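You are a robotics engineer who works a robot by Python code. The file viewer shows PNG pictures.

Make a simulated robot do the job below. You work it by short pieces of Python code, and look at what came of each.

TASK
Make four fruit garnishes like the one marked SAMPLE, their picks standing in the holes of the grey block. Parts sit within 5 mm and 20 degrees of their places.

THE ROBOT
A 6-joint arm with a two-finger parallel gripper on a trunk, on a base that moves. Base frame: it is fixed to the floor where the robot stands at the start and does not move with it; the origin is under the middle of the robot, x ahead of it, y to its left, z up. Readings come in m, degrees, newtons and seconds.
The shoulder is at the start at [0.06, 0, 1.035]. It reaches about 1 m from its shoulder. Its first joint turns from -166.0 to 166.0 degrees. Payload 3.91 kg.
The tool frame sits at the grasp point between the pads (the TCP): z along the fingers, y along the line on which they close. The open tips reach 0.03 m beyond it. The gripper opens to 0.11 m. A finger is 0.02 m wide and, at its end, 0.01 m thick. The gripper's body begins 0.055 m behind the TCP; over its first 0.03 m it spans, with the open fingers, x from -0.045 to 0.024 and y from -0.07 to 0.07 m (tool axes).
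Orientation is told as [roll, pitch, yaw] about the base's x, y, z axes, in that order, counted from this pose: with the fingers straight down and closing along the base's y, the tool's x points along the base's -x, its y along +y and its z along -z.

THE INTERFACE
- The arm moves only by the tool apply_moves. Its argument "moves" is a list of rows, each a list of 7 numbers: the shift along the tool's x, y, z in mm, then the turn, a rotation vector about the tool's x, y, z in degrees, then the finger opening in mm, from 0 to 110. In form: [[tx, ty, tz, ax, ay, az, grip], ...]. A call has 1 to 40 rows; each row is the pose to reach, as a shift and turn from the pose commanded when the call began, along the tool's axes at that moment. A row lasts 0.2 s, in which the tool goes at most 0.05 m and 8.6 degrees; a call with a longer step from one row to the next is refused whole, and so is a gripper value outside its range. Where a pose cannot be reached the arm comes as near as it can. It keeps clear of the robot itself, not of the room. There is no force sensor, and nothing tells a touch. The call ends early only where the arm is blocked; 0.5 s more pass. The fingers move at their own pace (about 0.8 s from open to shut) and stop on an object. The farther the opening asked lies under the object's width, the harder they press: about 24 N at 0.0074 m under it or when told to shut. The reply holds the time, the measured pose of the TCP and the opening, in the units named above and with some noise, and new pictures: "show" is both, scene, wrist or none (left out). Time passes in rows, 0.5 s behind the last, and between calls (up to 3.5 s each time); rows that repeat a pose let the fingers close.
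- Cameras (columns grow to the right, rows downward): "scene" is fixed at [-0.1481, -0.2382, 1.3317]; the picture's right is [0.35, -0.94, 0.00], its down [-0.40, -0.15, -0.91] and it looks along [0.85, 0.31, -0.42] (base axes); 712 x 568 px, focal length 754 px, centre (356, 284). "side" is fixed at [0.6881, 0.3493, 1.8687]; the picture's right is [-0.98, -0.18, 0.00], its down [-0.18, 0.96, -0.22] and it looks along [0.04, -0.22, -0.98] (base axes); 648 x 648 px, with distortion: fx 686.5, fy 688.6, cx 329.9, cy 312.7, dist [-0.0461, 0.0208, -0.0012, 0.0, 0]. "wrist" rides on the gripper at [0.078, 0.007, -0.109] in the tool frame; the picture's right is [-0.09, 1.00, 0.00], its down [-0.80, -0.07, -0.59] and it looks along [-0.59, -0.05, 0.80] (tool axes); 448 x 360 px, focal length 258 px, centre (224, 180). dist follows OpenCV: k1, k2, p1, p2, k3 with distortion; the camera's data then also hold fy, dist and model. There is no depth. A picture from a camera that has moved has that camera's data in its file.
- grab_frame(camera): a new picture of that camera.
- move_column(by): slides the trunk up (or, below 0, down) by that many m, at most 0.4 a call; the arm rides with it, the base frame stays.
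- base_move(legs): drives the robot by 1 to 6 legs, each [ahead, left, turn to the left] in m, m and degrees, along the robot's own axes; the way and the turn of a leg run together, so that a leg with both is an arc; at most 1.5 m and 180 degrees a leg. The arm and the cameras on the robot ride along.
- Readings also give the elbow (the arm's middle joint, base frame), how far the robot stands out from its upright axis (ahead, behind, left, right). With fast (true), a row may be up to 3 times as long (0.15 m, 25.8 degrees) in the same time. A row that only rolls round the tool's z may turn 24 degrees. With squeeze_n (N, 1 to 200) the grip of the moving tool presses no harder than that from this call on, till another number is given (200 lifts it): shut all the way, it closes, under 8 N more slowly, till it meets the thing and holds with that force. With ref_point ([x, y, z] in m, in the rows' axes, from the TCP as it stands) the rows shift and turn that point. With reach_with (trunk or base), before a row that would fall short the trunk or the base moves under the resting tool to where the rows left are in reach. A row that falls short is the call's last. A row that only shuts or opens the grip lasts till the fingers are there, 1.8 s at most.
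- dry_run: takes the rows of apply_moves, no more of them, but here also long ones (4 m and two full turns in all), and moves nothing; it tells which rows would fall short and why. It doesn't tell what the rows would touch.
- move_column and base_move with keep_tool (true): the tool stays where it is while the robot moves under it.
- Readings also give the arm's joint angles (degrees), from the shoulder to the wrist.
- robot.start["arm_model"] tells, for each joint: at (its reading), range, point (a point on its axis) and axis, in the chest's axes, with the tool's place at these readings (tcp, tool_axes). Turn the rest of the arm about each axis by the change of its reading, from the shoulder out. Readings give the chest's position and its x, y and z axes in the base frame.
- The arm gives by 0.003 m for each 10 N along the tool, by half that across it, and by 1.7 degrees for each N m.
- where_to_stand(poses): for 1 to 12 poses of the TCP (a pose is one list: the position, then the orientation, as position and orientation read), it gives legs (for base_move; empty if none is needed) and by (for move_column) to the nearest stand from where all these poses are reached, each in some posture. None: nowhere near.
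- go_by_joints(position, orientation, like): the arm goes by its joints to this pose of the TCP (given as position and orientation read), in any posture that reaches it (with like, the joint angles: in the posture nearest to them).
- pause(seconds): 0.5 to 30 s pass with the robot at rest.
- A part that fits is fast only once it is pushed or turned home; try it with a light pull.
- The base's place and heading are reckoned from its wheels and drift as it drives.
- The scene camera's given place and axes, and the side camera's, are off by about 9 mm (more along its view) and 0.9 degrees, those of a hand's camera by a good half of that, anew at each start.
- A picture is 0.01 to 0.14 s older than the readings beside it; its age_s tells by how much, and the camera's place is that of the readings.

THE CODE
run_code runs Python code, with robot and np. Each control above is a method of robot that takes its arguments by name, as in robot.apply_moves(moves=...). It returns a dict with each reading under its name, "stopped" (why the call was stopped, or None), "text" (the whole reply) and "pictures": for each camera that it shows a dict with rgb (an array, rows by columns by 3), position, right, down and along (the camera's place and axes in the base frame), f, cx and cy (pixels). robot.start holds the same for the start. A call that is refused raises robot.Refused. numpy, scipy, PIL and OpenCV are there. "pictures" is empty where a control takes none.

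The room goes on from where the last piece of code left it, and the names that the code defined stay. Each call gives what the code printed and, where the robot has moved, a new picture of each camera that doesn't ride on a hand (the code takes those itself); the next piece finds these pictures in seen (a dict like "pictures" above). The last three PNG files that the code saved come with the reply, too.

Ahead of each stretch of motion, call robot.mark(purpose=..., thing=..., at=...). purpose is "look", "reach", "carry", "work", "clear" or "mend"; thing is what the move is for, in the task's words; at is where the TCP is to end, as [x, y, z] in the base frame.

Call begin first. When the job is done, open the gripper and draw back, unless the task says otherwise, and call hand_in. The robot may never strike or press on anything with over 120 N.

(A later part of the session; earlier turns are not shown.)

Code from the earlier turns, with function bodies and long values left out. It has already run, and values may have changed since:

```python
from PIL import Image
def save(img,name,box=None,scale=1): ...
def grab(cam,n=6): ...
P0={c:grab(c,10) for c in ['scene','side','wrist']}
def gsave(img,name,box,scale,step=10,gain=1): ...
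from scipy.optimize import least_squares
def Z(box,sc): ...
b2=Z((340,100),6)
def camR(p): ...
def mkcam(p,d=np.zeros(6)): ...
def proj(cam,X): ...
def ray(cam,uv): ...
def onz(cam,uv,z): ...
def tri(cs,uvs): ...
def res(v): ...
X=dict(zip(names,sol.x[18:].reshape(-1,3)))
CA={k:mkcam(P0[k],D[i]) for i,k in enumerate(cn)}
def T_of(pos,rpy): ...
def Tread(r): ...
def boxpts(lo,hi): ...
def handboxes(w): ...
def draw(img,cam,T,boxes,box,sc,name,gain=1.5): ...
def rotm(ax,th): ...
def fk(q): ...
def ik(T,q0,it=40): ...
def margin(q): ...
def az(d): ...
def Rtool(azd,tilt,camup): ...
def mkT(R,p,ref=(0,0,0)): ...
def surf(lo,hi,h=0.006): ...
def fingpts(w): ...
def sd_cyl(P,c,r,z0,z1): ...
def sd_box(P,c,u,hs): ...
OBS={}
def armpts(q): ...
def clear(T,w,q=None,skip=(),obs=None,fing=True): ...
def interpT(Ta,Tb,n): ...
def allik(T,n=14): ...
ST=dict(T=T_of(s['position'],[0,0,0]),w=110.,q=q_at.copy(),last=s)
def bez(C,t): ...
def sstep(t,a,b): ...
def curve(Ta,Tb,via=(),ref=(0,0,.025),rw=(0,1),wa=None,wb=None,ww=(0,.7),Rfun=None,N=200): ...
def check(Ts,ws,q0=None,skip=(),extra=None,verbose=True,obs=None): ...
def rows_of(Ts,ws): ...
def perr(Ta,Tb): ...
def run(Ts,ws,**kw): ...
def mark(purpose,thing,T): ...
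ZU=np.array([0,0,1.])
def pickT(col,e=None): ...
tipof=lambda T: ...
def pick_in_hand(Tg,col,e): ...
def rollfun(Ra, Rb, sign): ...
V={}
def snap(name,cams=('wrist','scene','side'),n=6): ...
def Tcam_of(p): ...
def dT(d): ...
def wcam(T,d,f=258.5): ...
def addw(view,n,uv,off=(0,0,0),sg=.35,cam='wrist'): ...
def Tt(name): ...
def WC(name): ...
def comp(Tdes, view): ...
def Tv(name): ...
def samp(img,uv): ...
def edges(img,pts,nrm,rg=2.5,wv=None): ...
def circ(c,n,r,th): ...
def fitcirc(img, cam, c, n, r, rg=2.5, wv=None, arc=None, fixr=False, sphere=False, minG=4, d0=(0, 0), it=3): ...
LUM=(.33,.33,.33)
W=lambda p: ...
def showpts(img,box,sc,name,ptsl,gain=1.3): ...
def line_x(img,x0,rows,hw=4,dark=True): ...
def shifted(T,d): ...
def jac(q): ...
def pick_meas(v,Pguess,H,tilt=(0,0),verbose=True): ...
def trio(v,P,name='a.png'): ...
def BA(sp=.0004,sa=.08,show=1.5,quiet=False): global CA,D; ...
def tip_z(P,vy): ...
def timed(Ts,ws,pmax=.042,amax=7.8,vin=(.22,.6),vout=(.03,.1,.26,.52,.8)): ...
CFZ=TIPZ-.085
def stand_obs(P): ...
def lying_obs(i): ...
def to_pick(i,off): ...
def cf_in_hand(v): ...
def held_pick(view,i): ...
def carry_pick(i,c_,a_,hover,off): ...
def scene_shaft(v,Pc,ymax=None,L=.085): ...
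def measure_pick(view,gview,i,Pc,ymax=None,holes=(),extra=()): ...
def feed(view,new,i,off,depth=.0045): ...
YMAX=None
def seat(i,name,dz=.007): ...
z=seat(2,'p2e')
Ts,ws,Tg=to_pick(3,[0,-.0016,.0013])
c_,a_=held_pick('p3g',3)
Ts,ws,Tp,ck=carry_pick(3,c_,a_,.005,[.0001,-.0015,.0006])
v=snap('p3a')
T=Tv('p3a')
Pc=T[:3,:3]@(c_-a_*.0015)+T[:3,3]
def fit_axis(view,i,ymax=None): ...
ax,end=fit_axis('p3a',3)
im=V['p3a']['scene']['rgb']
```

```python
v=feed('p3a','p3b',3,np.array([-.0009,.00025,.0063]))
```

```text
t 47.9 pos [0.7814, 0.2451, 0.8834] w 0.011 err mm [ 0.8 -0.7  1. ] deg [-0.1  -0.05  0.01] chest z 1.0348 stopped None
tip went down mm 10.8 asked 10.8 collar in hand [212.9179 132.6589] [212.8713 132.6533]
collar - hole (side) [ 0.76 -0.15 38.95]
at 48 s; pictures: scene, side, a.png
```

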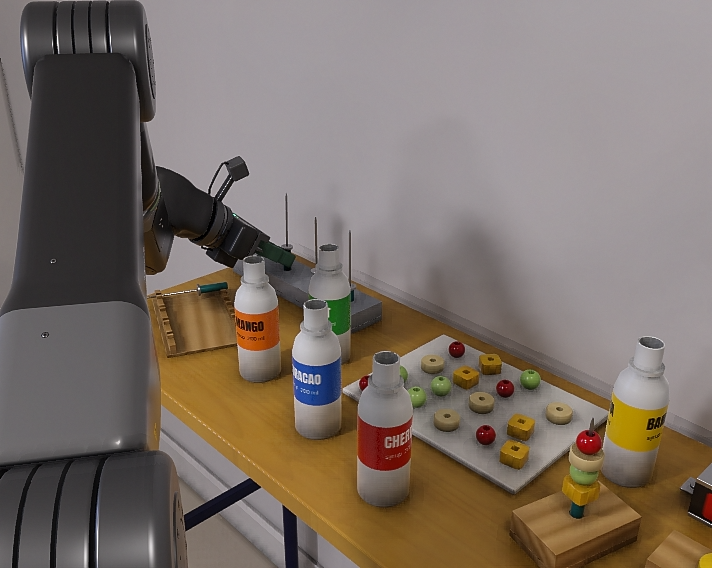

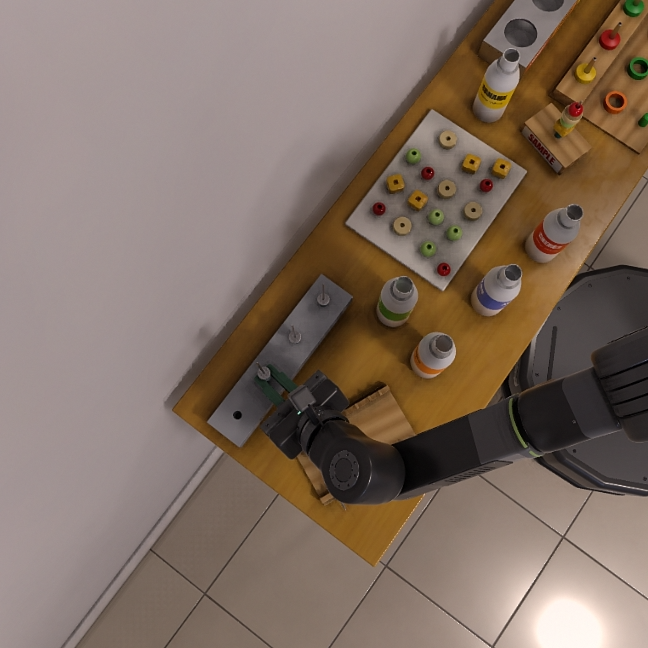

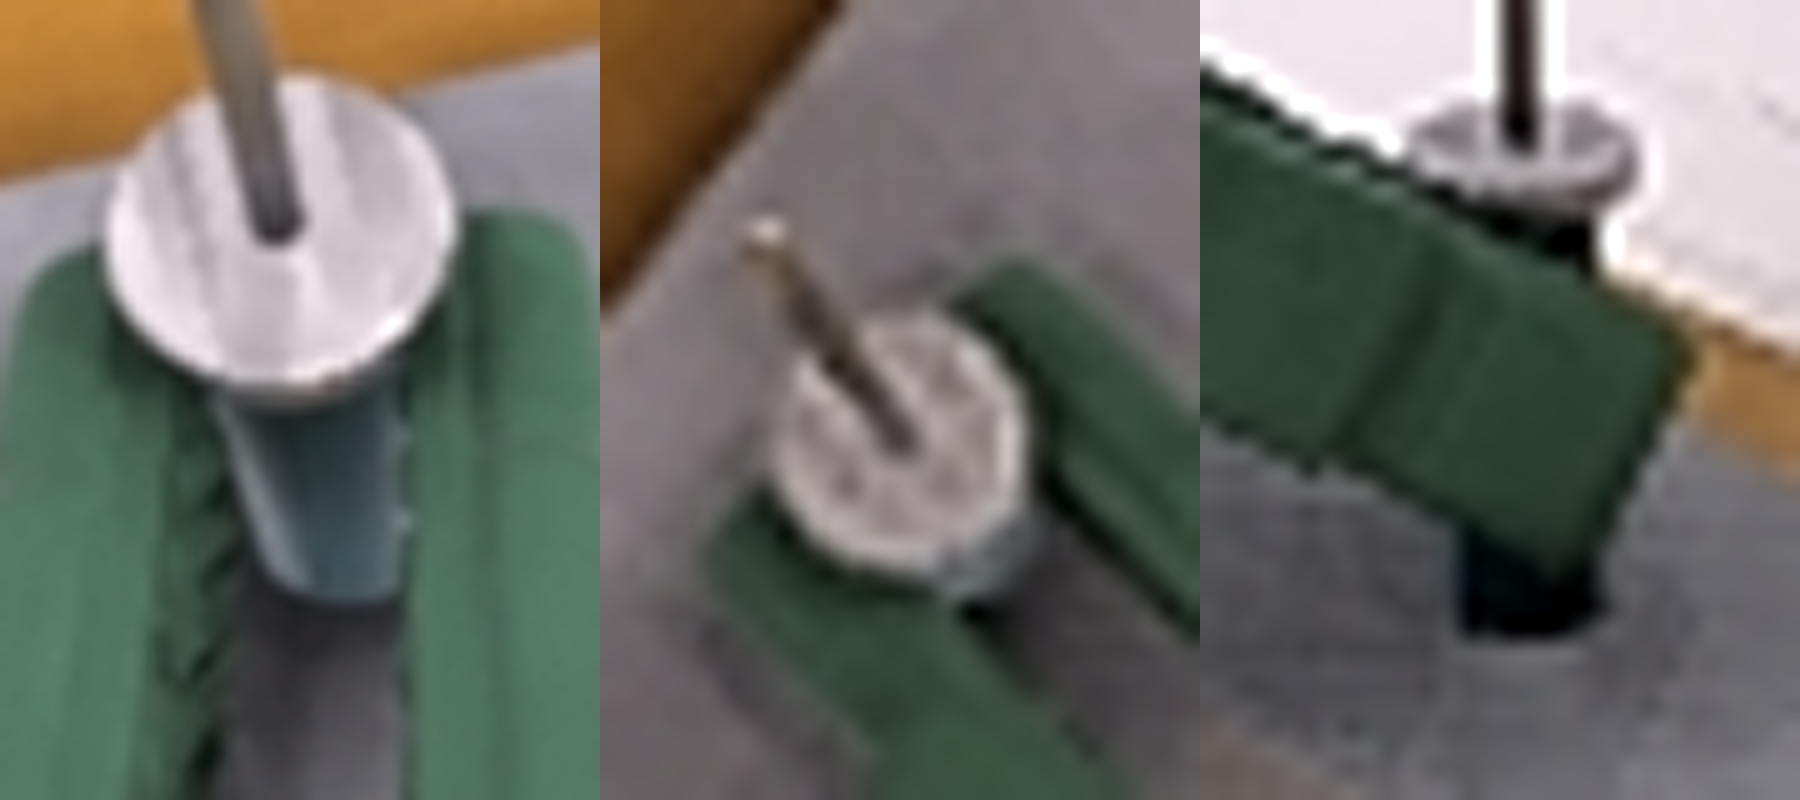

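```python
z=seat(3,'p3e',.0062); assert abs(z-.955)<.0025
Ts,ws,Tg=to_pick(4,[-.0001,-.0013,.0010])
ck=check(Ts,ws,skip=['lie4','block','stand3','table']); assert ck['clear'][0]>15
mark('reach','pick',Tg)
r=run(Ts+[Ts[-1]],ws+[0],squeeze_n=18)
v=snap('p4g'); print('vs wanted',*perr(Tv('p4g'),Tg),'vs cmd',*perr(Tv('p4g'),ST['T']))
gsave(v['wrist']['rgb'],'a.png',(150,40,448,230),3,gain=1.3)
c_,a_=held_pick('p4g',4); print(c_,a_)
Ts,ws,Tp,ck=carry_pick(4,c_,a_,.0045,[-.0003,-.0013,.0012])
```

```text
t 49.0 pos [0.7801, 0.2446, 0.8767] w 0.0277 err mm [-0.5 -1.2  0.5] deg [-0.21 -0.1   0.03] chest z 1.0348 stopped None
tip z 0.955 over block 107.0
rows 31 clear (4.1, 'stand3', 0) held (999, '') jmargin 44 sv 0.081 dq 7.4 qend [-41.  73.  46. -39.  67. 108.]
  block 3.8 0;  lie4 4.4 30;  stand2 38.4 0;  stand3 3.9 0;
rows 31 clear (39.4, 'stand2', 0) held (999, '') jmargin 44 sv 0.081 dq 7.4 qend [-41.  73.  46. -39.  67. 108.]
t 56.6 pos [0.7068, 0.3326, 0.8637] w 0.0105 err mm [0.3 0.2 1.9] deg [0.08 0.07 0.02] chest z 1.0338 stopped None
vs wanted [0.1322 1.3993 0.6426] [0.0458 0.127  0.0914] vs cmd [0.0322 0.0993 1.6426] [0.0458 0.127  0.0914]
cf shift mm [ 0.2  -0.04  0.1 ]
[0.0145 0.     0.0206] [-0.8203  0.      0.5719]
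rows 32 clear (46.9, 'stand3', 29) held (62.1, 'stand3', 28) jmargin 44 sv 0.069 dq 7.9 qend [-33.  73.  53. -74.  45. -72.]
  table 16.5 0;  block 2.3 31;
at 57 s; pictures: scene, side, a.png
```

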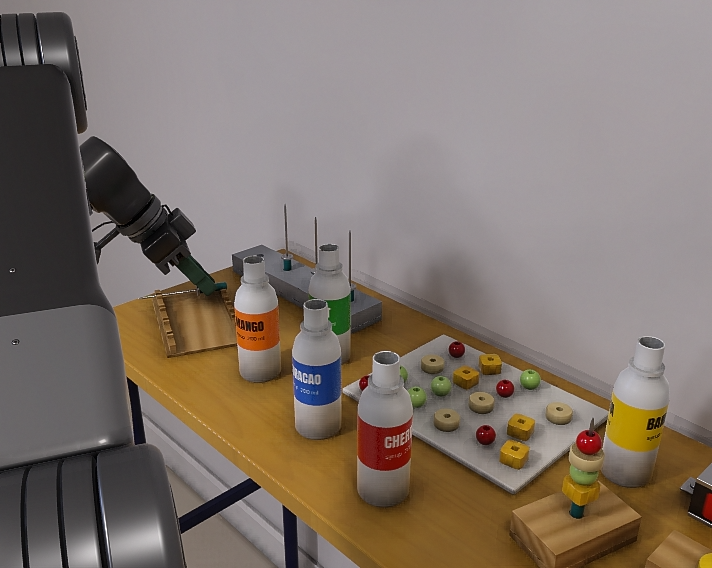

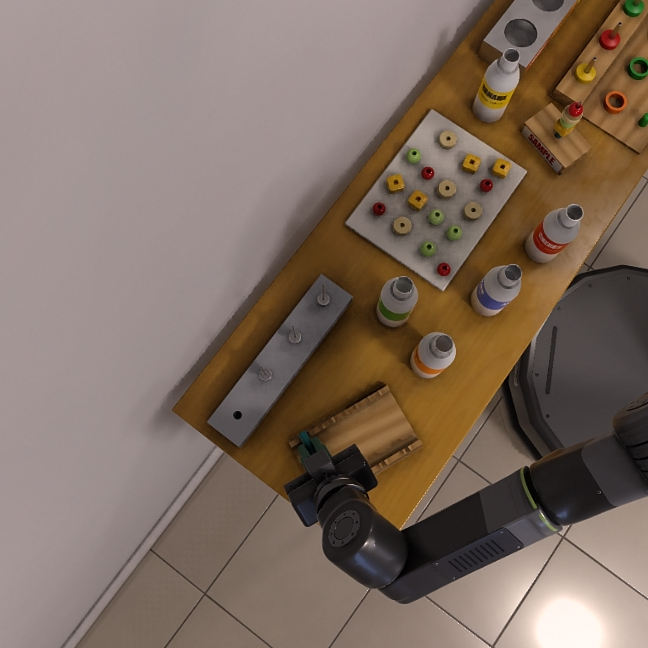

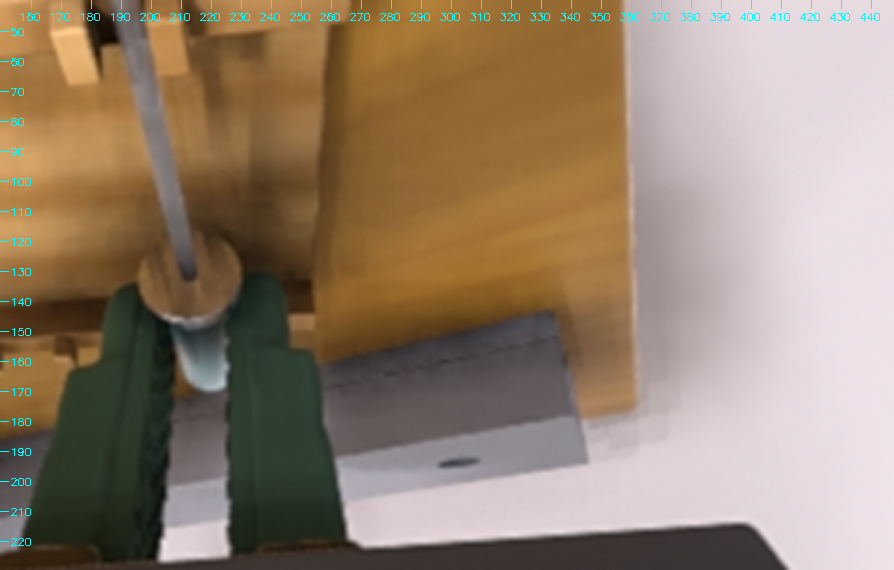

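```python
Ts,ws,Tp,ck=carry_pick(4,c_,a_,.005,[-.0003,-.0007,.0013])
mark('carry','pick',shifted(Tp,-ZU*.016))
r=run(Ts,ws)
v=snap('p4a'); print('vs cmd',*perr(Tv('p4a'),ST['T']))
T=Tv('p4a'); Pc=T[:3,:3]@(c_-a_*.0015)+T[:3,3]
trio(v,Pc); gsave(v['wrist']['rgb'],'b.png',(100,60,348,240),5,step=20); gsave(v['scene']['rgb'],'c.png',(215,160,315,280),8,gain=1.3)
```

```text
rows 32 clear (46.4, 'stand3', 29) held (61.7, 'stand3', 28) jmargin 44 sv 0.069 dq 7.9 qend [-33.  73.  53. -74.  44. -72.]
  table 16.5 0;  block 2.7 31;
t 63.3 pos [0.8064, 0.3036, 0.894] w 0.0105 err mm [-0.7 -0.9  0.9] deg [ 0.07  0.1  -0.3 ] chest z 1.0338 stopped None
vs cmd [-0.3384 -1.5728 -0.2335] [ 0.0001  0.125  -0.253 ]
at 63 s; pictures: scene, side, a.png, b.png, c.png
```

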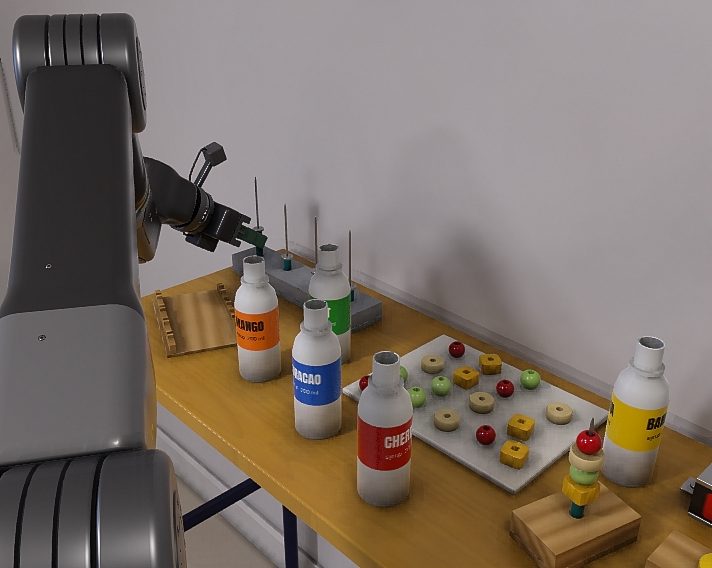

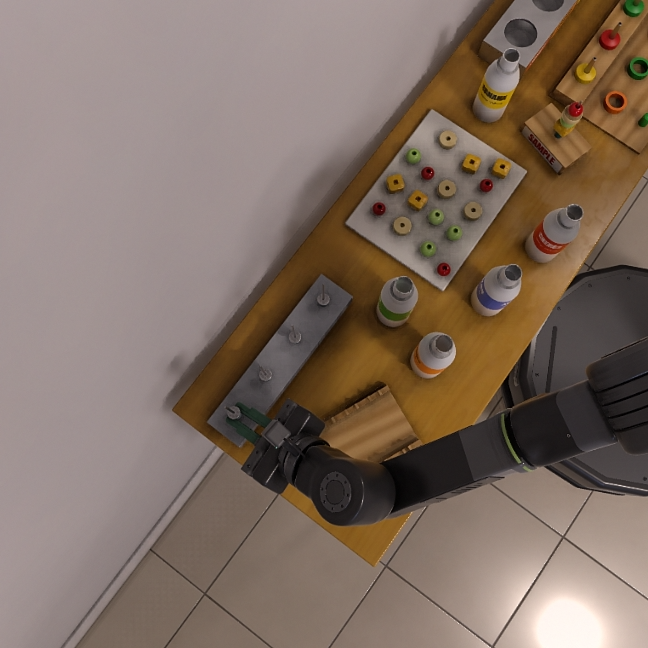

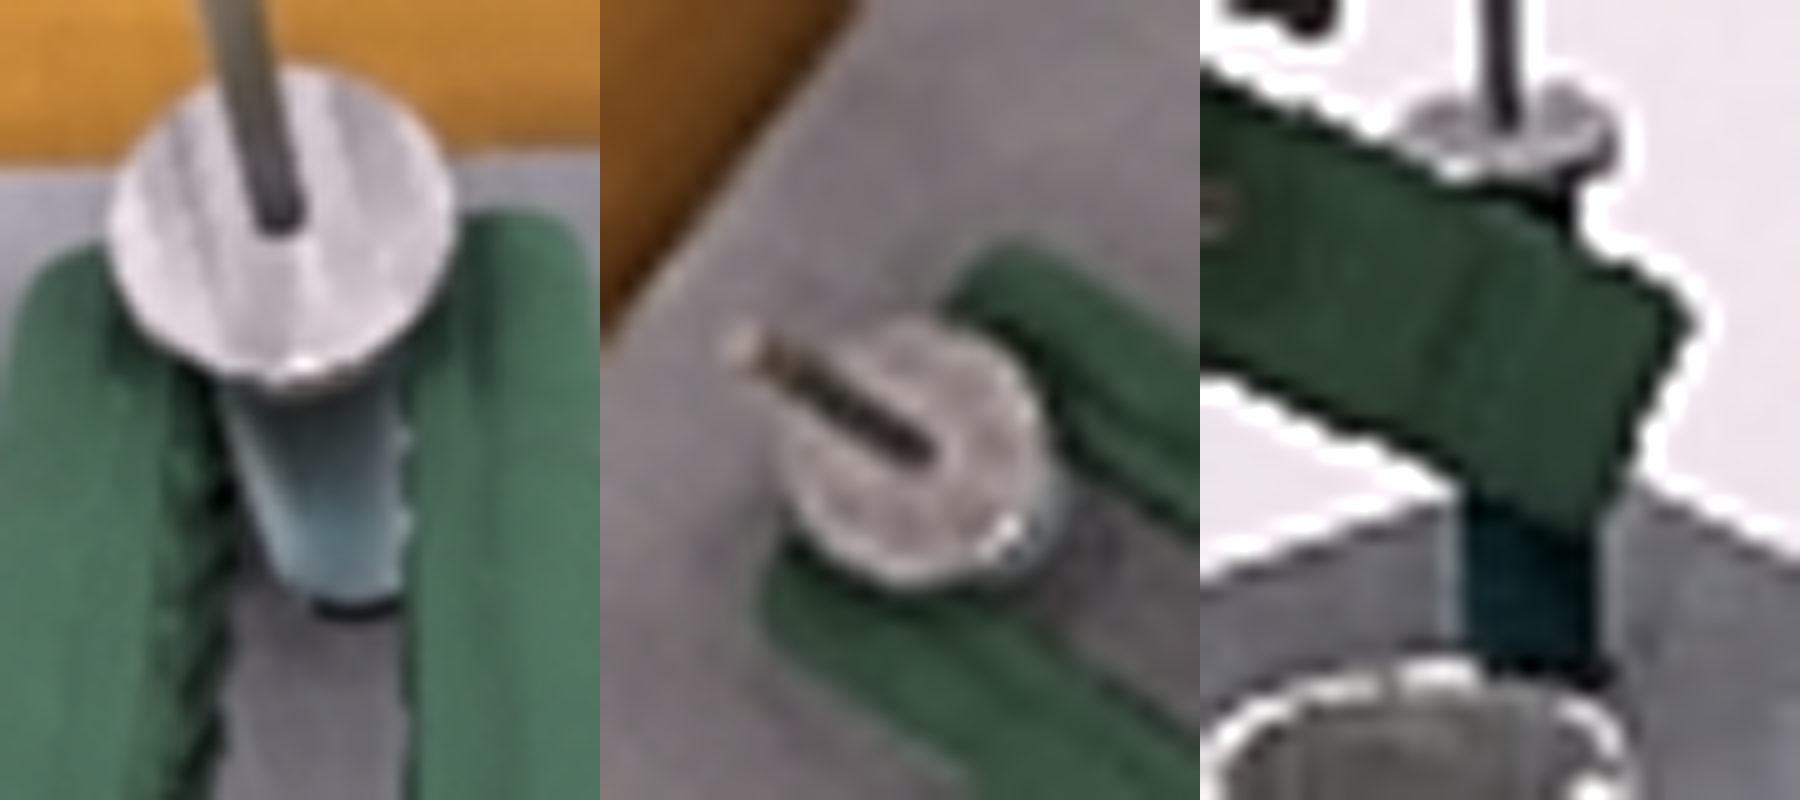

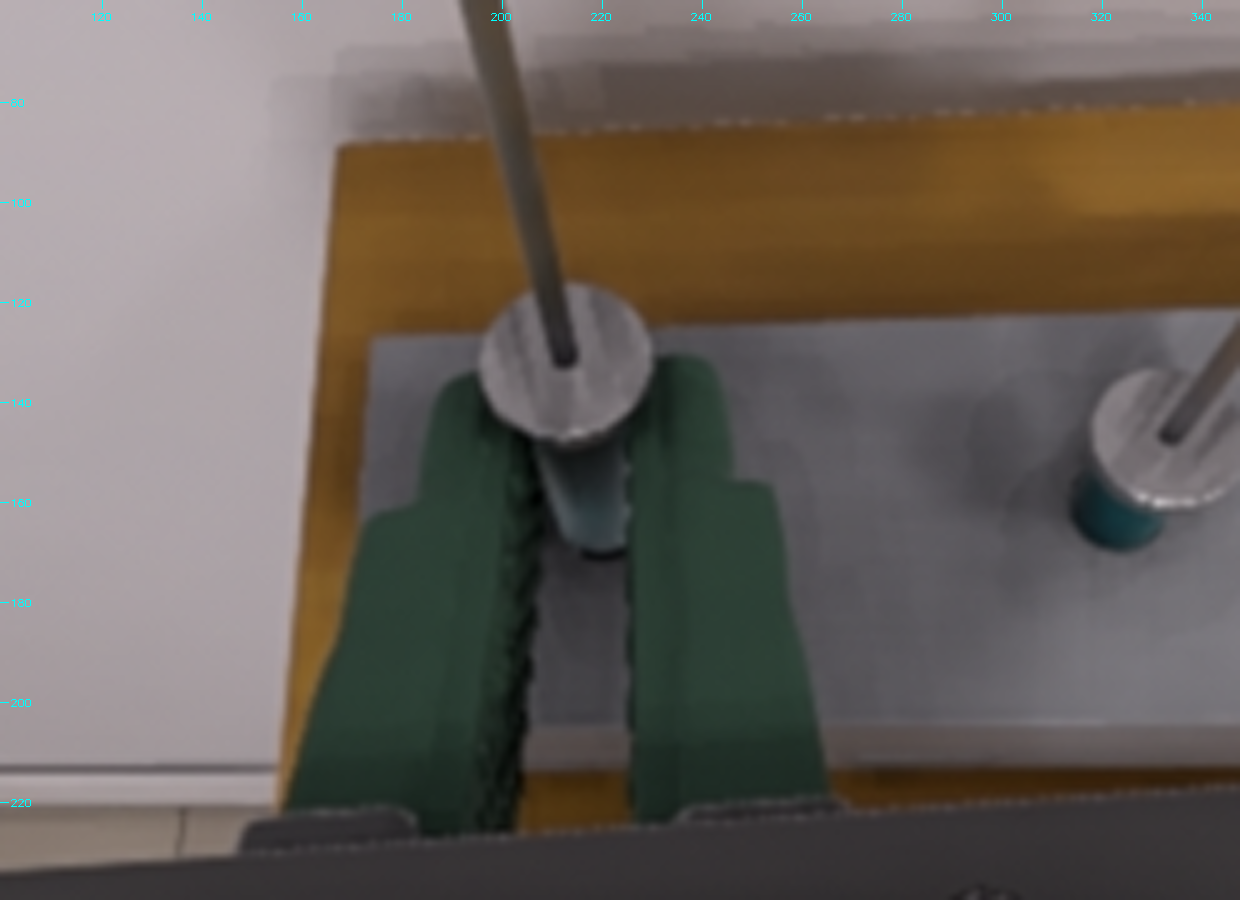

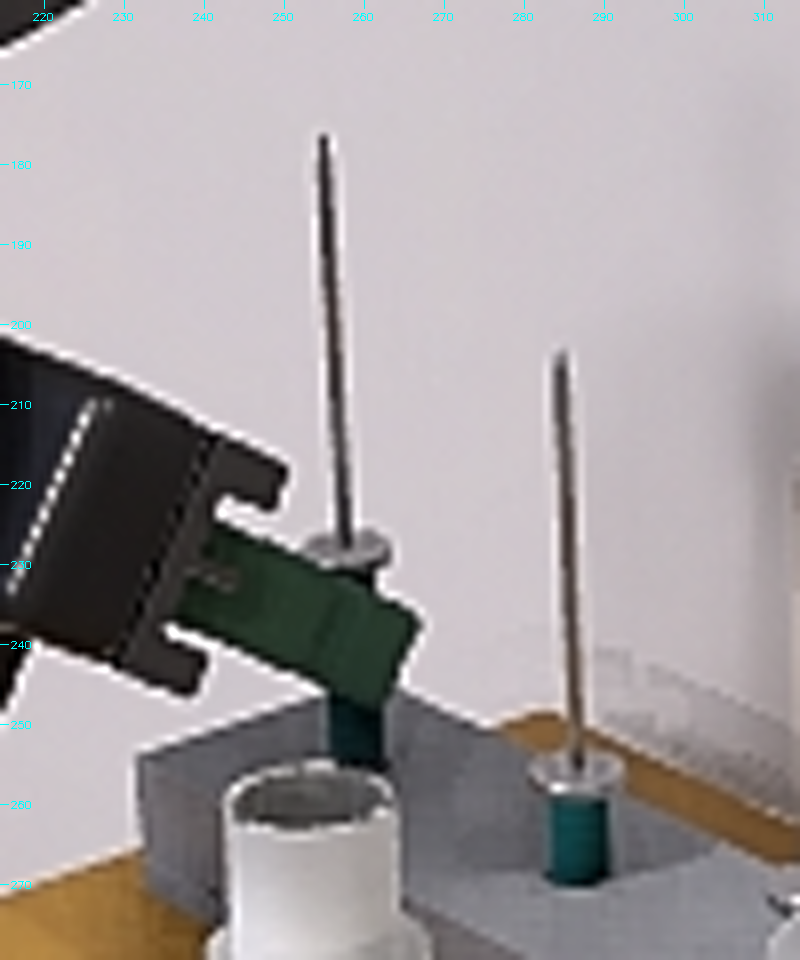

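```python
b=Z((100,60),5)
f3=fitcirc(v['wrist']['rgb'],WC('p4a'),X['H3'],ZU,.0061,arc=[(30,200)],fixr=True,rg=3,wv=(1,0,0)); print(f3['uv'],f3['d'],f3['rms'])
off=measure_pick('p4a','p4g',4,Pc,None,[],[('B4',b(369,338),.5),('H3',f3['uv'],.4)])
ax,end=fit_axis('p4a',4)
print('scene end',proj(CA['scene'],end),'hole',proj(CA['scene'],X['H4']))
im=V['p4a']['scene']['rgb']
for y in range(249,257): print(y,np.round(im[y,252:268].mean(1)).astype(int))
for y in range(252,257): print(y,np.round(P0['scene']['rgb'][y,252:268].mean(1)).astype(int))
```

```text
[323.347  162.0299] [ 0.7731 -0.279 ] 0.132118971181118
collar wrist [213.1293 132.0095] at grasp [213.2006 132.0962]
collar side [233.8644 412.6277] 18.39 0.11
scene tip 255.23498241728137 176.28142800331116 tilt px -0.030392030501360523
cost 71.5 n 224
[[-0.83 -3.17 -3.21 -0.83 -0.29 -0.35]
 [ 2.15 -0.95  6.12  0.22  0.22 -0.07]
 [ 4.32 -1.64  3.73 -0.39 -0.05  0.22]]
cf [0.8293 0.294  0.8956] axis [ 0.0004  0.0016 -1.    ] END - HOLE mm [-0.87 -0.18  4.59] cf in tool [0.0163 0.     0.0184] [0.0157 0.     0.0197]
end seen - model px [-0.396  -0.5018]
hole seen - model px [ 0.4566 -0.1922]
fit vs cmd [-0.3044 -1.2345 -0.2791] [-0.009   0.1292 -0.2523]
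lean deg: scene 0.07 wrist 0.69 end d [-0.3919 -0.4266]
axis [ 0.005  -0.0003 -1.    ] END - HOLE [-0.67 -0.26  4.59]
hole d [ 0.4566 -0.1922]
scene end [259.7325 253.2392] hole [259.9285 255.6865]
249 [72 69 68 79 22 17 16 11  6  5 16 82 75 71 71 72]
250 [69 66 64 79 28 17 17 12  9  9 17 79 77 72 72 76]
251 [68 65 65 70 28 22 21 15 13  9 16 76 72 70 70 80]
252 [67 67 67 76 29 19 17 16 16 13 15 75 72 66 69 77]
253 [65 60 59 74 34 21 20 19 18 14 14 74 63 59 69 71]
254 [61 49 51 55 36 23 15 14 16 17 15 64 64 56 74 74]
255 [ 80 129 153 159 124  27  25   5  16   6  16  27  67  65  70  70]
256 [ 76 107 103 101 108  78  80  77  61  51  21  44  62  66  68  70]
252 [120 119 119 119 119 118 118 120 118 118 118 117 115 115 115 114]
253 [118 119 117 118 120 124 128 129 128 126 124 117 115 115 113 114]
254 [116 113 110 112 115  90  80  58  73  72  96 115 115 113 113 113]
255 [118 173 195 200 143  39  73  50  64  65  68  85 120 113 113 113]
256 [ 89 127 126 129 136 109 136 162 150 123  68  97 115 112 113 113]
at 63 s; pictures: none, as the robot has not moved
```

```python
v=feed('p4a','p4b',4,np.array([-.00042,0.,.0046]))
```

```text
t 65.3 pos [0.8076, 0.3033, 0.8843] w 0.0105 err mm [ 0.1 -1.2  0.3] deg [ 0.16  0.17 -0.12] chest z 1.0338 stopped None
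tip went down mm 8.7 asked 9.1 collar in hand [213.1023 132.0054] [213.1292 132.0091]
collar - hole (side) [-0.28 -0.66 38.84]
at 65 s; pictures: scene, side, a.png
```

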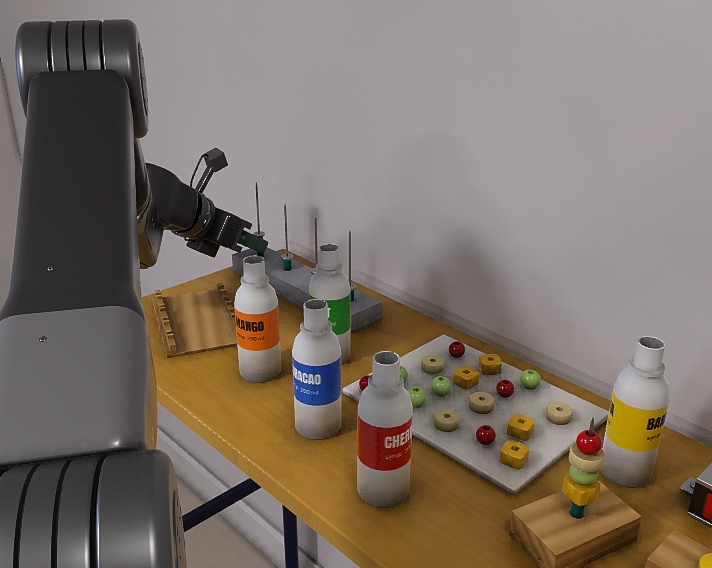

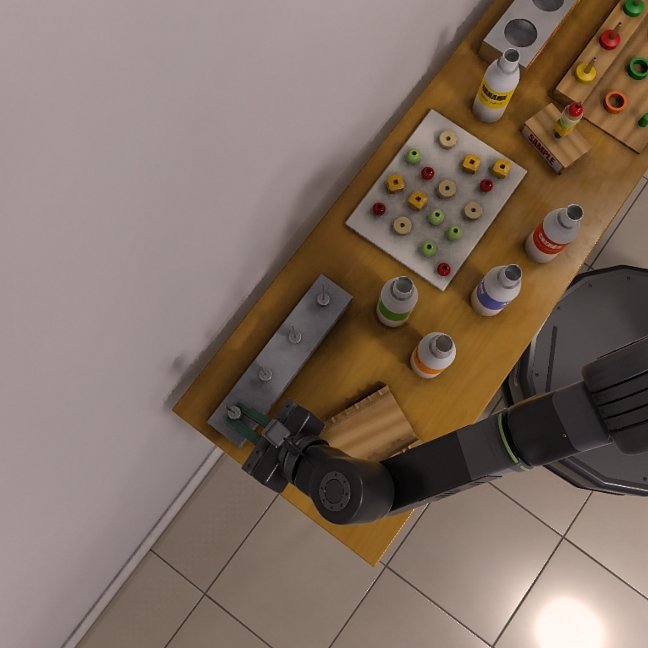

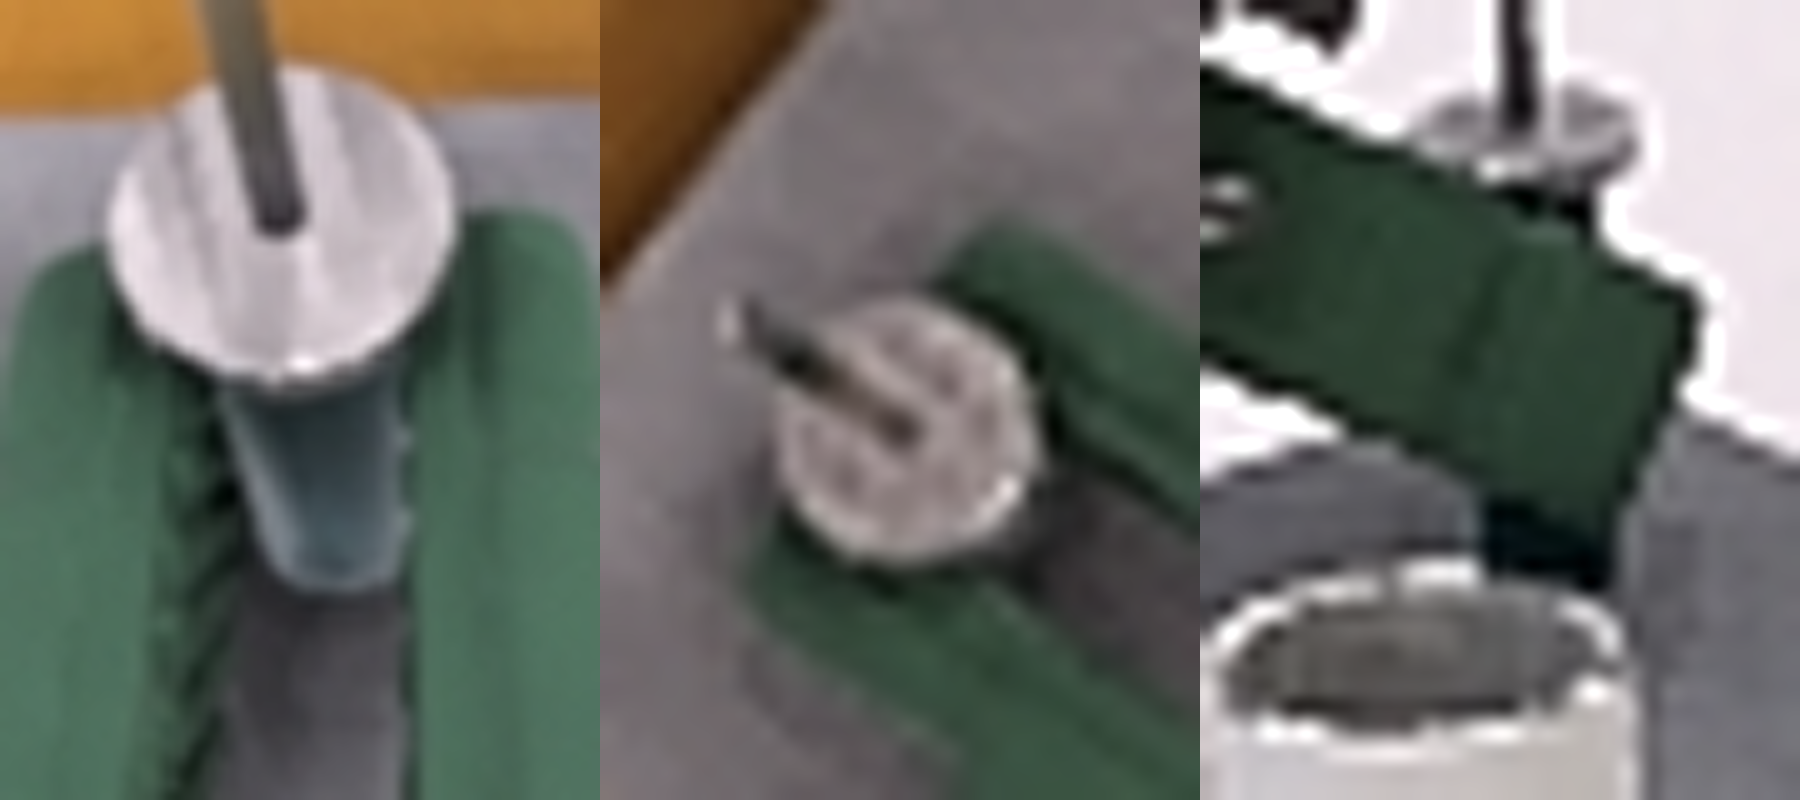

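```python
z=seat(4,'p4e',.007)
sd=P0['side']['rgb']; sc=P0['scene']['rgb']
PLZ=np.mean([X[n][2] for n in ('PL1','PL2','PL3')]); print('plate',PLZ,{k:round(float(X[k+'1'][2]-PLZ)*1000,1) for k in ('R','Ba','C','G')})
X['G4']=onz(CA['side'],b2(535,880),X['G1'][2]); X['R4']=onz(CA['side'],b2(628,1007),X['R1'][2])
FR=[k+str(i) for k in ('C','G','Ba','R') for i in range(1,5)]
kind=lambda n:n[:-1]
pl=[]
for n in FR:
    fh=fitcirc(sd,CA['side'],X[n],ZU,.0033,wv=(1,1,0),rg=1.5); msg=''
    if kind(n) in 'GR':
        r0=.012 if kind(n)=='G' else .0105; c0=X[n]-ZU*r0*.95
        wv=(1,-1,1) if kind(n)=='G' else (-.5,1,.5)
        f1=fitcirc(sd,CA['side'],c0,ZU,r0,sphere=True,wv=wv,rg=1.5); pl.append(f1['pts'])
        msg=f"ball d {f1['r']*2000:.1f} off px {f1['d'].round(2)}"
        if n not in('G4','R4'):
            f2=fitcirc(sc,CA['scene'],c0,ZU,r0,sphere=True,wv=wv,rg=1.5,arc=[(-90,90)] if n=='G3' else None); msg+=f" scene d {f2['r']*2000:.1f} {f2['d'].round(2)} centre over plate {(tri([CA['side'],CA['scene']],[f1['uv'],f2['uv']])[2]-PLZ)*1000:.1f}"
    if kind(n)=='Ba':
        f1=fitcirc(sd,CA['side'],X[n],ZU,.014,wv=(-1,0,1),rg=1.5,arc=[(170,370)]); msg=f"disc d {f1['r']*2000:.1f} off {f1['d'].round(2)}"
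    print(n,X[n],'hole d %.1f'%(fh['r']*2000),fh['d'].round(2),msg); pl.append(fh['pts'])
# top views of the cubes, rectified onto their top plane
def ortho(img,cam,c,half=.024,res=.0001):
    g=np.arange(-half,half,res); U_,V_=np.meshgrid(g,g); P=np.stack([c[0]+U_,c[1]-V_,np.full_like(U_,c[2])],-1); return samp(img,proj(cam,P))
Image.fromarray(np.clip(np.hstack([ortho(sd,CA['side'],X[f'C{i}'],res=.00012) for i in range(1,5)])*1.3,0,255).astype(np.uint8)).save('a.png')
```

```text
t 67.4 pos [0.8066, 0.3023, 0.8767] w 0.0279 err mm [-0.9 -2.2 -0.3] deg [ 0.03  0.01 -0.2 ] chest z 1.0338 stopped None
tip z 0.955 over block 107.0
plate 0.8243909551473009 {'R': 19.6, 'Ba': 13.1, 'C': 17.3, 'G': 22.6}
C1 [ 0.6613 -0.1124  0.8417] hole d 7.4 [ 0.03 -0.27] 
C2 [ 0.6213 -0.0916  0.8417] hole d 7.6 [-0.27 -0.07] 
C3 [ 0.5454 -0.1705  0.8416] hole d 7.8 [-0.43 -0.28] 
C4 [ 0.4965 -0.1724  0.8417] hole d 7.4 [0.04 0.25] 
G1 [ 0.6404 -0.1658  0.847 ] hole d 6.6 [0.   0.25] ball d 25.1 off px [0.16 0.24] scene d 23.1 [-0.08  0.13] centre over plate 11.1
G2 [ 0.5879 -0.0689  0.8469] hole d 6.4 [-0.09  0.01] ball d 26.1 off px [0.18 0.34] scene d 22.7 [0.44 0.05] centre over plate 11.0
G3 [ 0.556 -0.048  0.847] hole d 6.6 [0.02 0.07] ball d 24.5 off px [ 0.02 -0.01] scene d 22.7 [0.41 0.33] centre over plate 10.7
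G4 [ 0.5932 -0.0143  0.847 ] hole d 7.3 [-0.01  0.2 ] ball d 24.9 off px [0.29 0.68]
Ba1 [ 0.6395 -0.0452  0.8375] hole d 6.9 [0.16 0.13] disc d 28.6 off [0.08 0.44]
Ba2 [ 0.5785 -0.1201  0.8375] hole d 6.7 [0.06 0.1 ] disc d 28.4 off [-0.15  0.33]
Ba3 [ 0.5319 -0.091   0.8375] hole d 6.8 [-0.16  0.01] disc d 28.6 off [-0.28  0.3 ]
Ba4 [ 0.5894 -0.2062  0.8376] hole d 6.6 [ 0.09 -0.06] disc d 28.2 off [-0.2  -0.05]
R1 [ 0.68   -0.0658  0.844 ] hole d 7.1 [0.21 0.13] ball d 20.6 off px [ 0.02 -0.26] scene d 20.8 [ 0.13 -0.25] centre over plate 10.1
R2 [ 0.6127 -0.1404  0.8441] hole d 7.2 [-0.01  0.07] ball d 20.7 off px [-0.12 -0.46] scene d 20.9 [ 0.54 -0.32] centre over plate 10.1
R3 [ 0.517  -0.1378  0.844 ] hole d 7.4 [0.06 0.09] ball d 20.7 off px [ 0.08 -0.26] scene d 21.0 [ 0.16 -0.16] centre over plate 10.0
R4 [0.564 0.014 0.844] hole d 7.4 [-0.03  0.2 ] ball d 20.7 off px [ 0.18 -0.13]
at 67 s; pictures: scene, side, a.png
```

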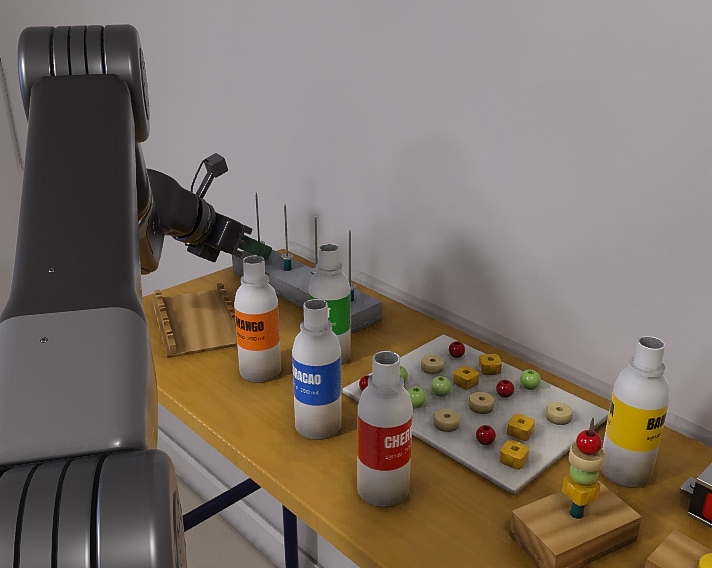

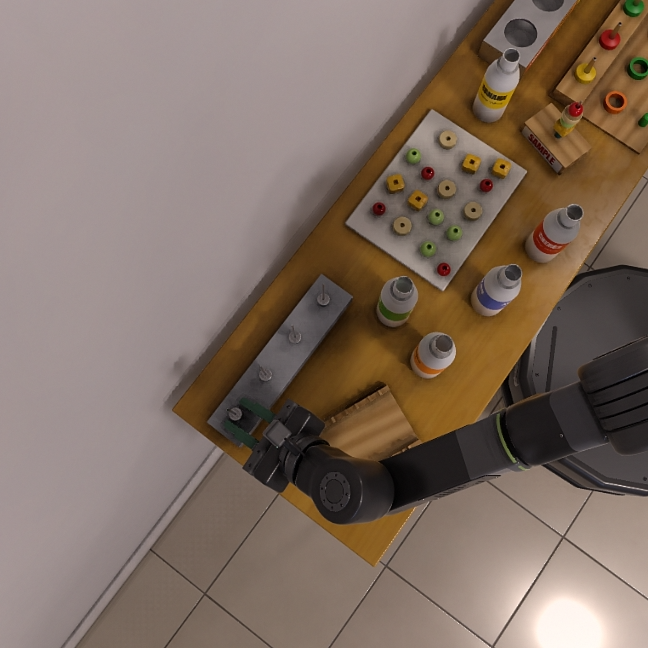

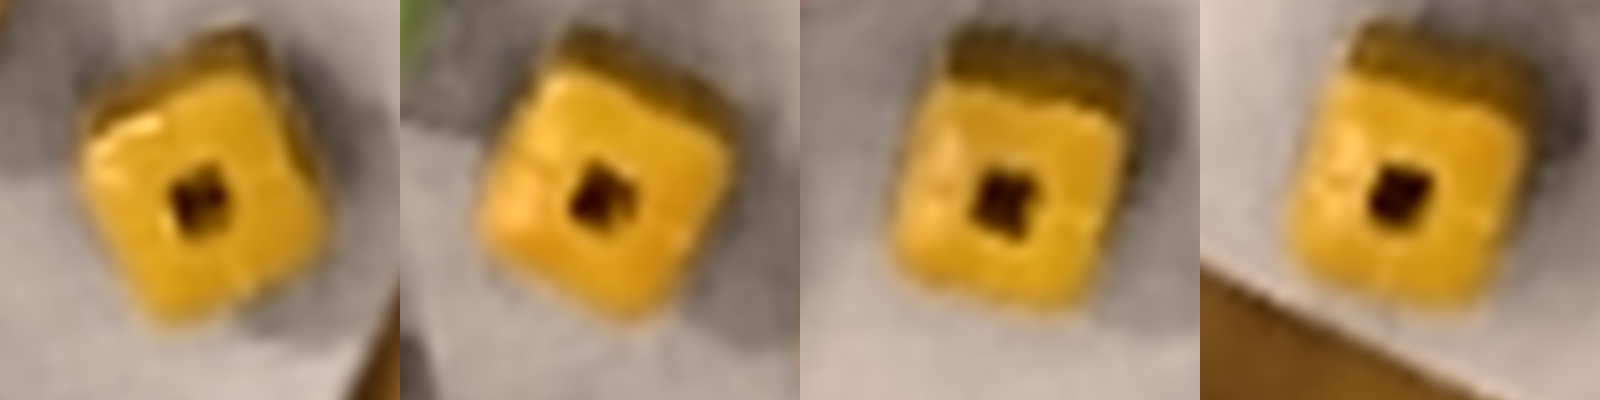

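```python
def fit_square(img,cam,c,yaw0,h=.012,wv=None,sides=range(4),rg=2.):
    x=np.array([c[0],c[1],np.radians(yaw0),h])
    def pts(x):
        out=[]
        for k in sides:
            n_=az(np.degrees(x[2])+90*k); t_=np.array([-n_[1],n_[0],0])
            for s_ in np.linspace(-.008,.008,9): out.append((np.array([x[0],x[1],c[2]])+n_*x[3]+t_*s_,n_,t_))
        return [np.array(o) for o in zip(*out)]
    for it in range(3):
        P,N,Tn=pts(x); p=proj(cam,P); tg=proj(cam,P+Tn*1e-3)-p; nr=np.c_[tg[:,1],-tg[:,0]]; nr/=np.linalg.norm(nr,axis=1)[:,None]; nr*=np.sign((nr*(proj(cam,P+N*1e-3)-p)).sum(1))[:,None]
        o,g=edges(img,p,nr,rg,wv); e=p+nr*o[:,None]; m=g>4
        so=least_squares(lambda y:((proj(cam,pts(y)[0])-e)*nr).sum(1)[m],x,x_scale=[.001,.001,.05,.001],loss='soft_l1',f_scale=.3); x=so.x
    return x,np.sqrt(np.mean(so.fun**2))
YAW={}
for n,y0 in zip(['C1','C2','C3','C4'],[28,-28,-13,-16]):
    x,rm=fit_square(sd,CA['side'],X[n],y0,wv=(-1,-.5,.7),rg=1.5); YAW[n]=np.degrees(x[2]); print(n,((x[:2]-X[n][:2])*1000).round(1),round(YAW[n],1),round(x[3]*2000,1),round(rm,2))
DIM={'C':(.0245,.017),'G':(.0235,.022),'Ba':(.028,.013),'R':(.021,.0195)}
def fruit_obs(n):
    k=kind(n); w,h=DIM[k]; c=np.r_[X[n][:2],PLZ+h/2]
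    if k=='C': u=az(YAW[n]); return lambda P:sd_box(P,c,u,np.array([w/2-.002,w/2-.002,h/2-.002]))-.002
    if k=='Ba': return lambda P:sd_cyl(P,c,w/2,PLZ,PLZ+h)
    return lambda P:np.linalg.norm(P-c,axis=1)-w/2
BODY=np.vstack([surf(np.array(l),np.array(h),0.010) for l,h in [((-.025,-.058,-.075),(.025,.058,-.055)),((-.026,-.062,-.12),(.026,.062,-.075)),((-.048,-.02,-.115),(-.025,.02,-.072)),((.025,-.006,-.145),(.07,.02,-.12)),((.062,-.012,-.165),(.108,.026,-.098))]])
FING=np.vstack([surf(np.array(l),np.array(h),0.0025 if i==0 else .005) for i,(l,h) in enumerate([((-.010,0,.006),(.010,.010,.030)),((-.0105,0,-.04),(.0105,.014,.006)),((-.013,-.002,-.058),(.013,.016,-.04))])])
for n in ['botG','botO','botB','botR','botY']:
    OBS[n]=(lambda c:lambda P:np.minimum(np.minimum(sd_cyl(P,c,.027,.8,.925),sd_cyl(P,c,.023,.8,.94)),sd_cyl(P,c,.017,.8,c[2]+.001)))(X[n].copy())
print({n:X[n] for n in ['botG','botO','botB','botR','botY']})
ALPHA=20
def graspT(n,h,alpha=None):
    al=ALPHA if alpha is None else alpha
    R=Rtool(h,al,False)
    return mkT(R,np.r_[X[n][:2],PLZ+.002]-az(h)*.0075,(.01,0,.03))
def opening(n): return DIM[kind(n)][0]+.0075
FO={n:fruit_obs(n) for n in FR}
HS=np.arange(-110,111,5); TAB={}
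for n in FR:
    hs=HS if kind(n)!='C' else np.array([YAW[n]+90*k for k in (-1,0,1) if abs(YAW[n]+90*k)<125])
    rows=[]
    for h in hs:
        T=graspT(n,h); q,e,sv=ik(T,[10,45,90,0,30,-h]); 
        big=clear(T,opening(n),q,skip=['table','block']); Pf=fingpts(opening(n))@T[:3,:3].T+T[:3,3]
        rows.append((float(h),float(big[0]),big[1],margin(q) if e<1e-3 else -1,sv,{m:float(FO[m](Pf).min()*1000) for m in FR if m!=n},q))
    TAB[n]=rows
    print(n,' '.join(f"{r_[0]:.0f}:{r_[1]:.0f}/{min(r_[5].values()):.0f}" for r_ in rows if r_[1]>15 and r_[3]>10 and (kind(n)=='C' or r_[0]%10==0)))
```

```text
C1 [0.1 0.3] 25.7 24.3 0.24
C2 [0.1 0.8] -26.9 24.8 0.28
C3 [0.7 0.9] -13.9 23.9 0.25
C4 [0.4 1.1] -17.5 24.2 0.18
{'botG': array([0.6289, 0.0897, 0.973 ]), 'botO': array([0.566 , 0.1593, 0.9729]), 'botB': array([0.4869, 0.0457, 0.973 ]), 'botR': array([ 0.4135, -0.0565,  0.9729]), 'botY': array([ 0.5298, -0.2831,  0.9729])}
C1 -64:27/7 26:35/5
C2 -117:18/2 -27:21/9 63:29/2
C3 -104:48/6 -14:27/13
C4 -107:30/8
G1 -100:17/1 -90:22/4 -80:29/8 -70:36/11 -60:44/12 -50:53/11 -40:56/13 -30:60/15 -20:59/12 -10:51/10 0:46/6 10:43/2 20:33/-0
G2 20:20/1 30:45/-1 40:60/-1 50:62/0 60:49/1 70:38/-0 80:38/-1 90:41/-1 100:56/-0 110:35/4
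G3 40:30/-1 50:29/1 60:33/1 70:42/-0 80:50/-1 90:52/-0 100:56/3 110:64/7
G4 40:25/5 50:32/5 60:36/3 70:40/2 80:45/4 90:53/7 100:62/10 110:54/10
Ba1 -50:23/7 0:38/7 10:41/8 20:48/9 30:62/7 40:70/5 50:69/6 60:66/7 70:58/7 80:47/6 90:39/6 100:20/8
Ba2 -110:33/1 -100:32/-1 -90:27/1 -80:18/4 -40:20/7 10:38/8 20:44/4 30:32/0 40:32/-0 50:29/1 100:24/4 110:21/6
Ba3 50:20/13 60:18/13 70:25/12 110:25/11
Ba4 -110:41/13 -100:45/11 -90:46/11 -80:43/14 -70:34/18 -60:25/22 -50:17/25
R1 -110:18/7 -40:18/8 -30:27/9 -20:36/10 -10:45/9 0:57/7 10:51/7 20:43/7 30:36/5 40:29/5 50:24/6 60:21/7
R2 -110:46/-1 -100:46/-1 -90:47/-0 -80:48/2 -70:41/5 -60:37/9 -50:36/8 -40:40/9 -30:34/10 -20:33/11 -10:33/9 0:49/5 10:51/1 20:50/-1 30:43/-0 40:18/-0 90:21/-1
R3 -110:22/0 -100:16/3 0:18/0 10:18/-0 20:24/0 70:16/0
R4 100:23/9 110:31/13
at 67 s; pictures: none, as the robot has not moved
```

```python
def fruit_ref(T,n):
    # the fruit's bottom centre in the tool frame
    return (np.linalg.inv(T)@np.r_[X[n][:2],PLZ,1])[:3]
ref=fruit_ref(graspT('C1',0),'C1'); print(ref)
for i in range(1,5):
    H=X[f'H{i}']; out=[]
    for h in range(-80,81,10):
        R=Rtool(h,ALPHA,False); cs=[];q=np.array([-15,50,60,0,40,-h])
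        for zb in (.975,CFZ+.003):
            T=mkT(R,np.r_[H[:2],zb],ref); q,e,sv=ik(T,q); cs.append((clear(T,.032,q,skip=['table','block',f'stand{i}']),e,sv,q.copy()))
        if max(c[1] for c in cs)<1e-3: out.append(f"{h}:{min(c[0][0] for c in cs):.0f}{min(c[0] for c in cs)[1][-2:]}(el{cs[0][3][2]:.0f},sv{min(c[2] for c in cs):.3f})")
    print(i,' '.join(out))
```

```text
[0.0036 0.     0.0344]
1 -80:4d2(el44,sv0.097) -70:1d2(el48,sv0.100) -60:0d2(el52,sv0.101) -50:5d2(el55,sv0.099) -40:7tG(el58,sv0.096) -30:9tG(el60,sv0.092) -20:15tO(el62,sv0.088) -10:5tG(el63,sv0.086) 0:-2tG(el63,sv0.086) 10:-2tG(el63,sv0.089) 20:-2tG(el61,sv0.095) 30:1tG(el60,sv0.102) 40:15tG(el58,sv0.111) 50:7tG(el55,sv0.116) 60:9tG(el52,sv0.115) 70:18tG(el49,sv0.112) 80:24ll(el45,sv0.109)
2 -80:4d3(el27,sv0.073) -70:1d3(el32,sv0.081) -60:-0d3(el37,sv0.087) -50:5d3(el42,sv0.091) -40:10d3(el45,sv0.095) -30:15d3(el48,sv0.095) -20:13d1(el51,sv0.094) -10:9d1(el52,sv0.093) 0:3d1(el53,sv0.094) 10:-1d1(el53,sv0.096) 20:-2d1(el52,sv0.101) 30:-3tG(el50,sv0.107) 40:-3tG(el48,sv0.107) 50:13d1(el46,sv0.106) 60:15d1(el43,sv0.104) 70:14d1(el39,sv0.100) 80:12d1(el35,sv0.095)
3 -70:1d4(el2,sv0.027) -60:-0d4(el14,sv0.050) -50:5d4(el21,sv0.063) -40:10d4(el27,sv0.072) -30:15d4(el32,sv0.079) -20:14d2(el35,sv0.083) -10:9d2(el38,sv0.087) 0:4d2(el39,sv0.090) 10:-1d2(el39,sv0.092) 20:-1d2(el39,sv0.093) 30:4d2(el38,sv0.093) 40:9d2(el36,sv0.092) 50:13d2(el33,sv0.090) 60:6d1(el30,sv0.086) 70:6d1(el25,sv0.080) 80:12d2(el20,sv0.073)
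4 -30:17d3(el-2,sv0.021) -20:13d3(el9,sv0.043) -10:9d3(el15,sv0.054) 0:3d3(el18,sv0.060) 10:-1d3(el20,sv0.065) 20:-2d3(el20,sv0.066) 30:4d3(el19,sv0.066) 40:9d3(el17,sv0.064) 50:13d3(el14,sv0.059) 60:6d2(el9,sv0.051) 70:6d2(el1,sv0.037)
at 67 s; pictures: none, as the robot has not moved
```

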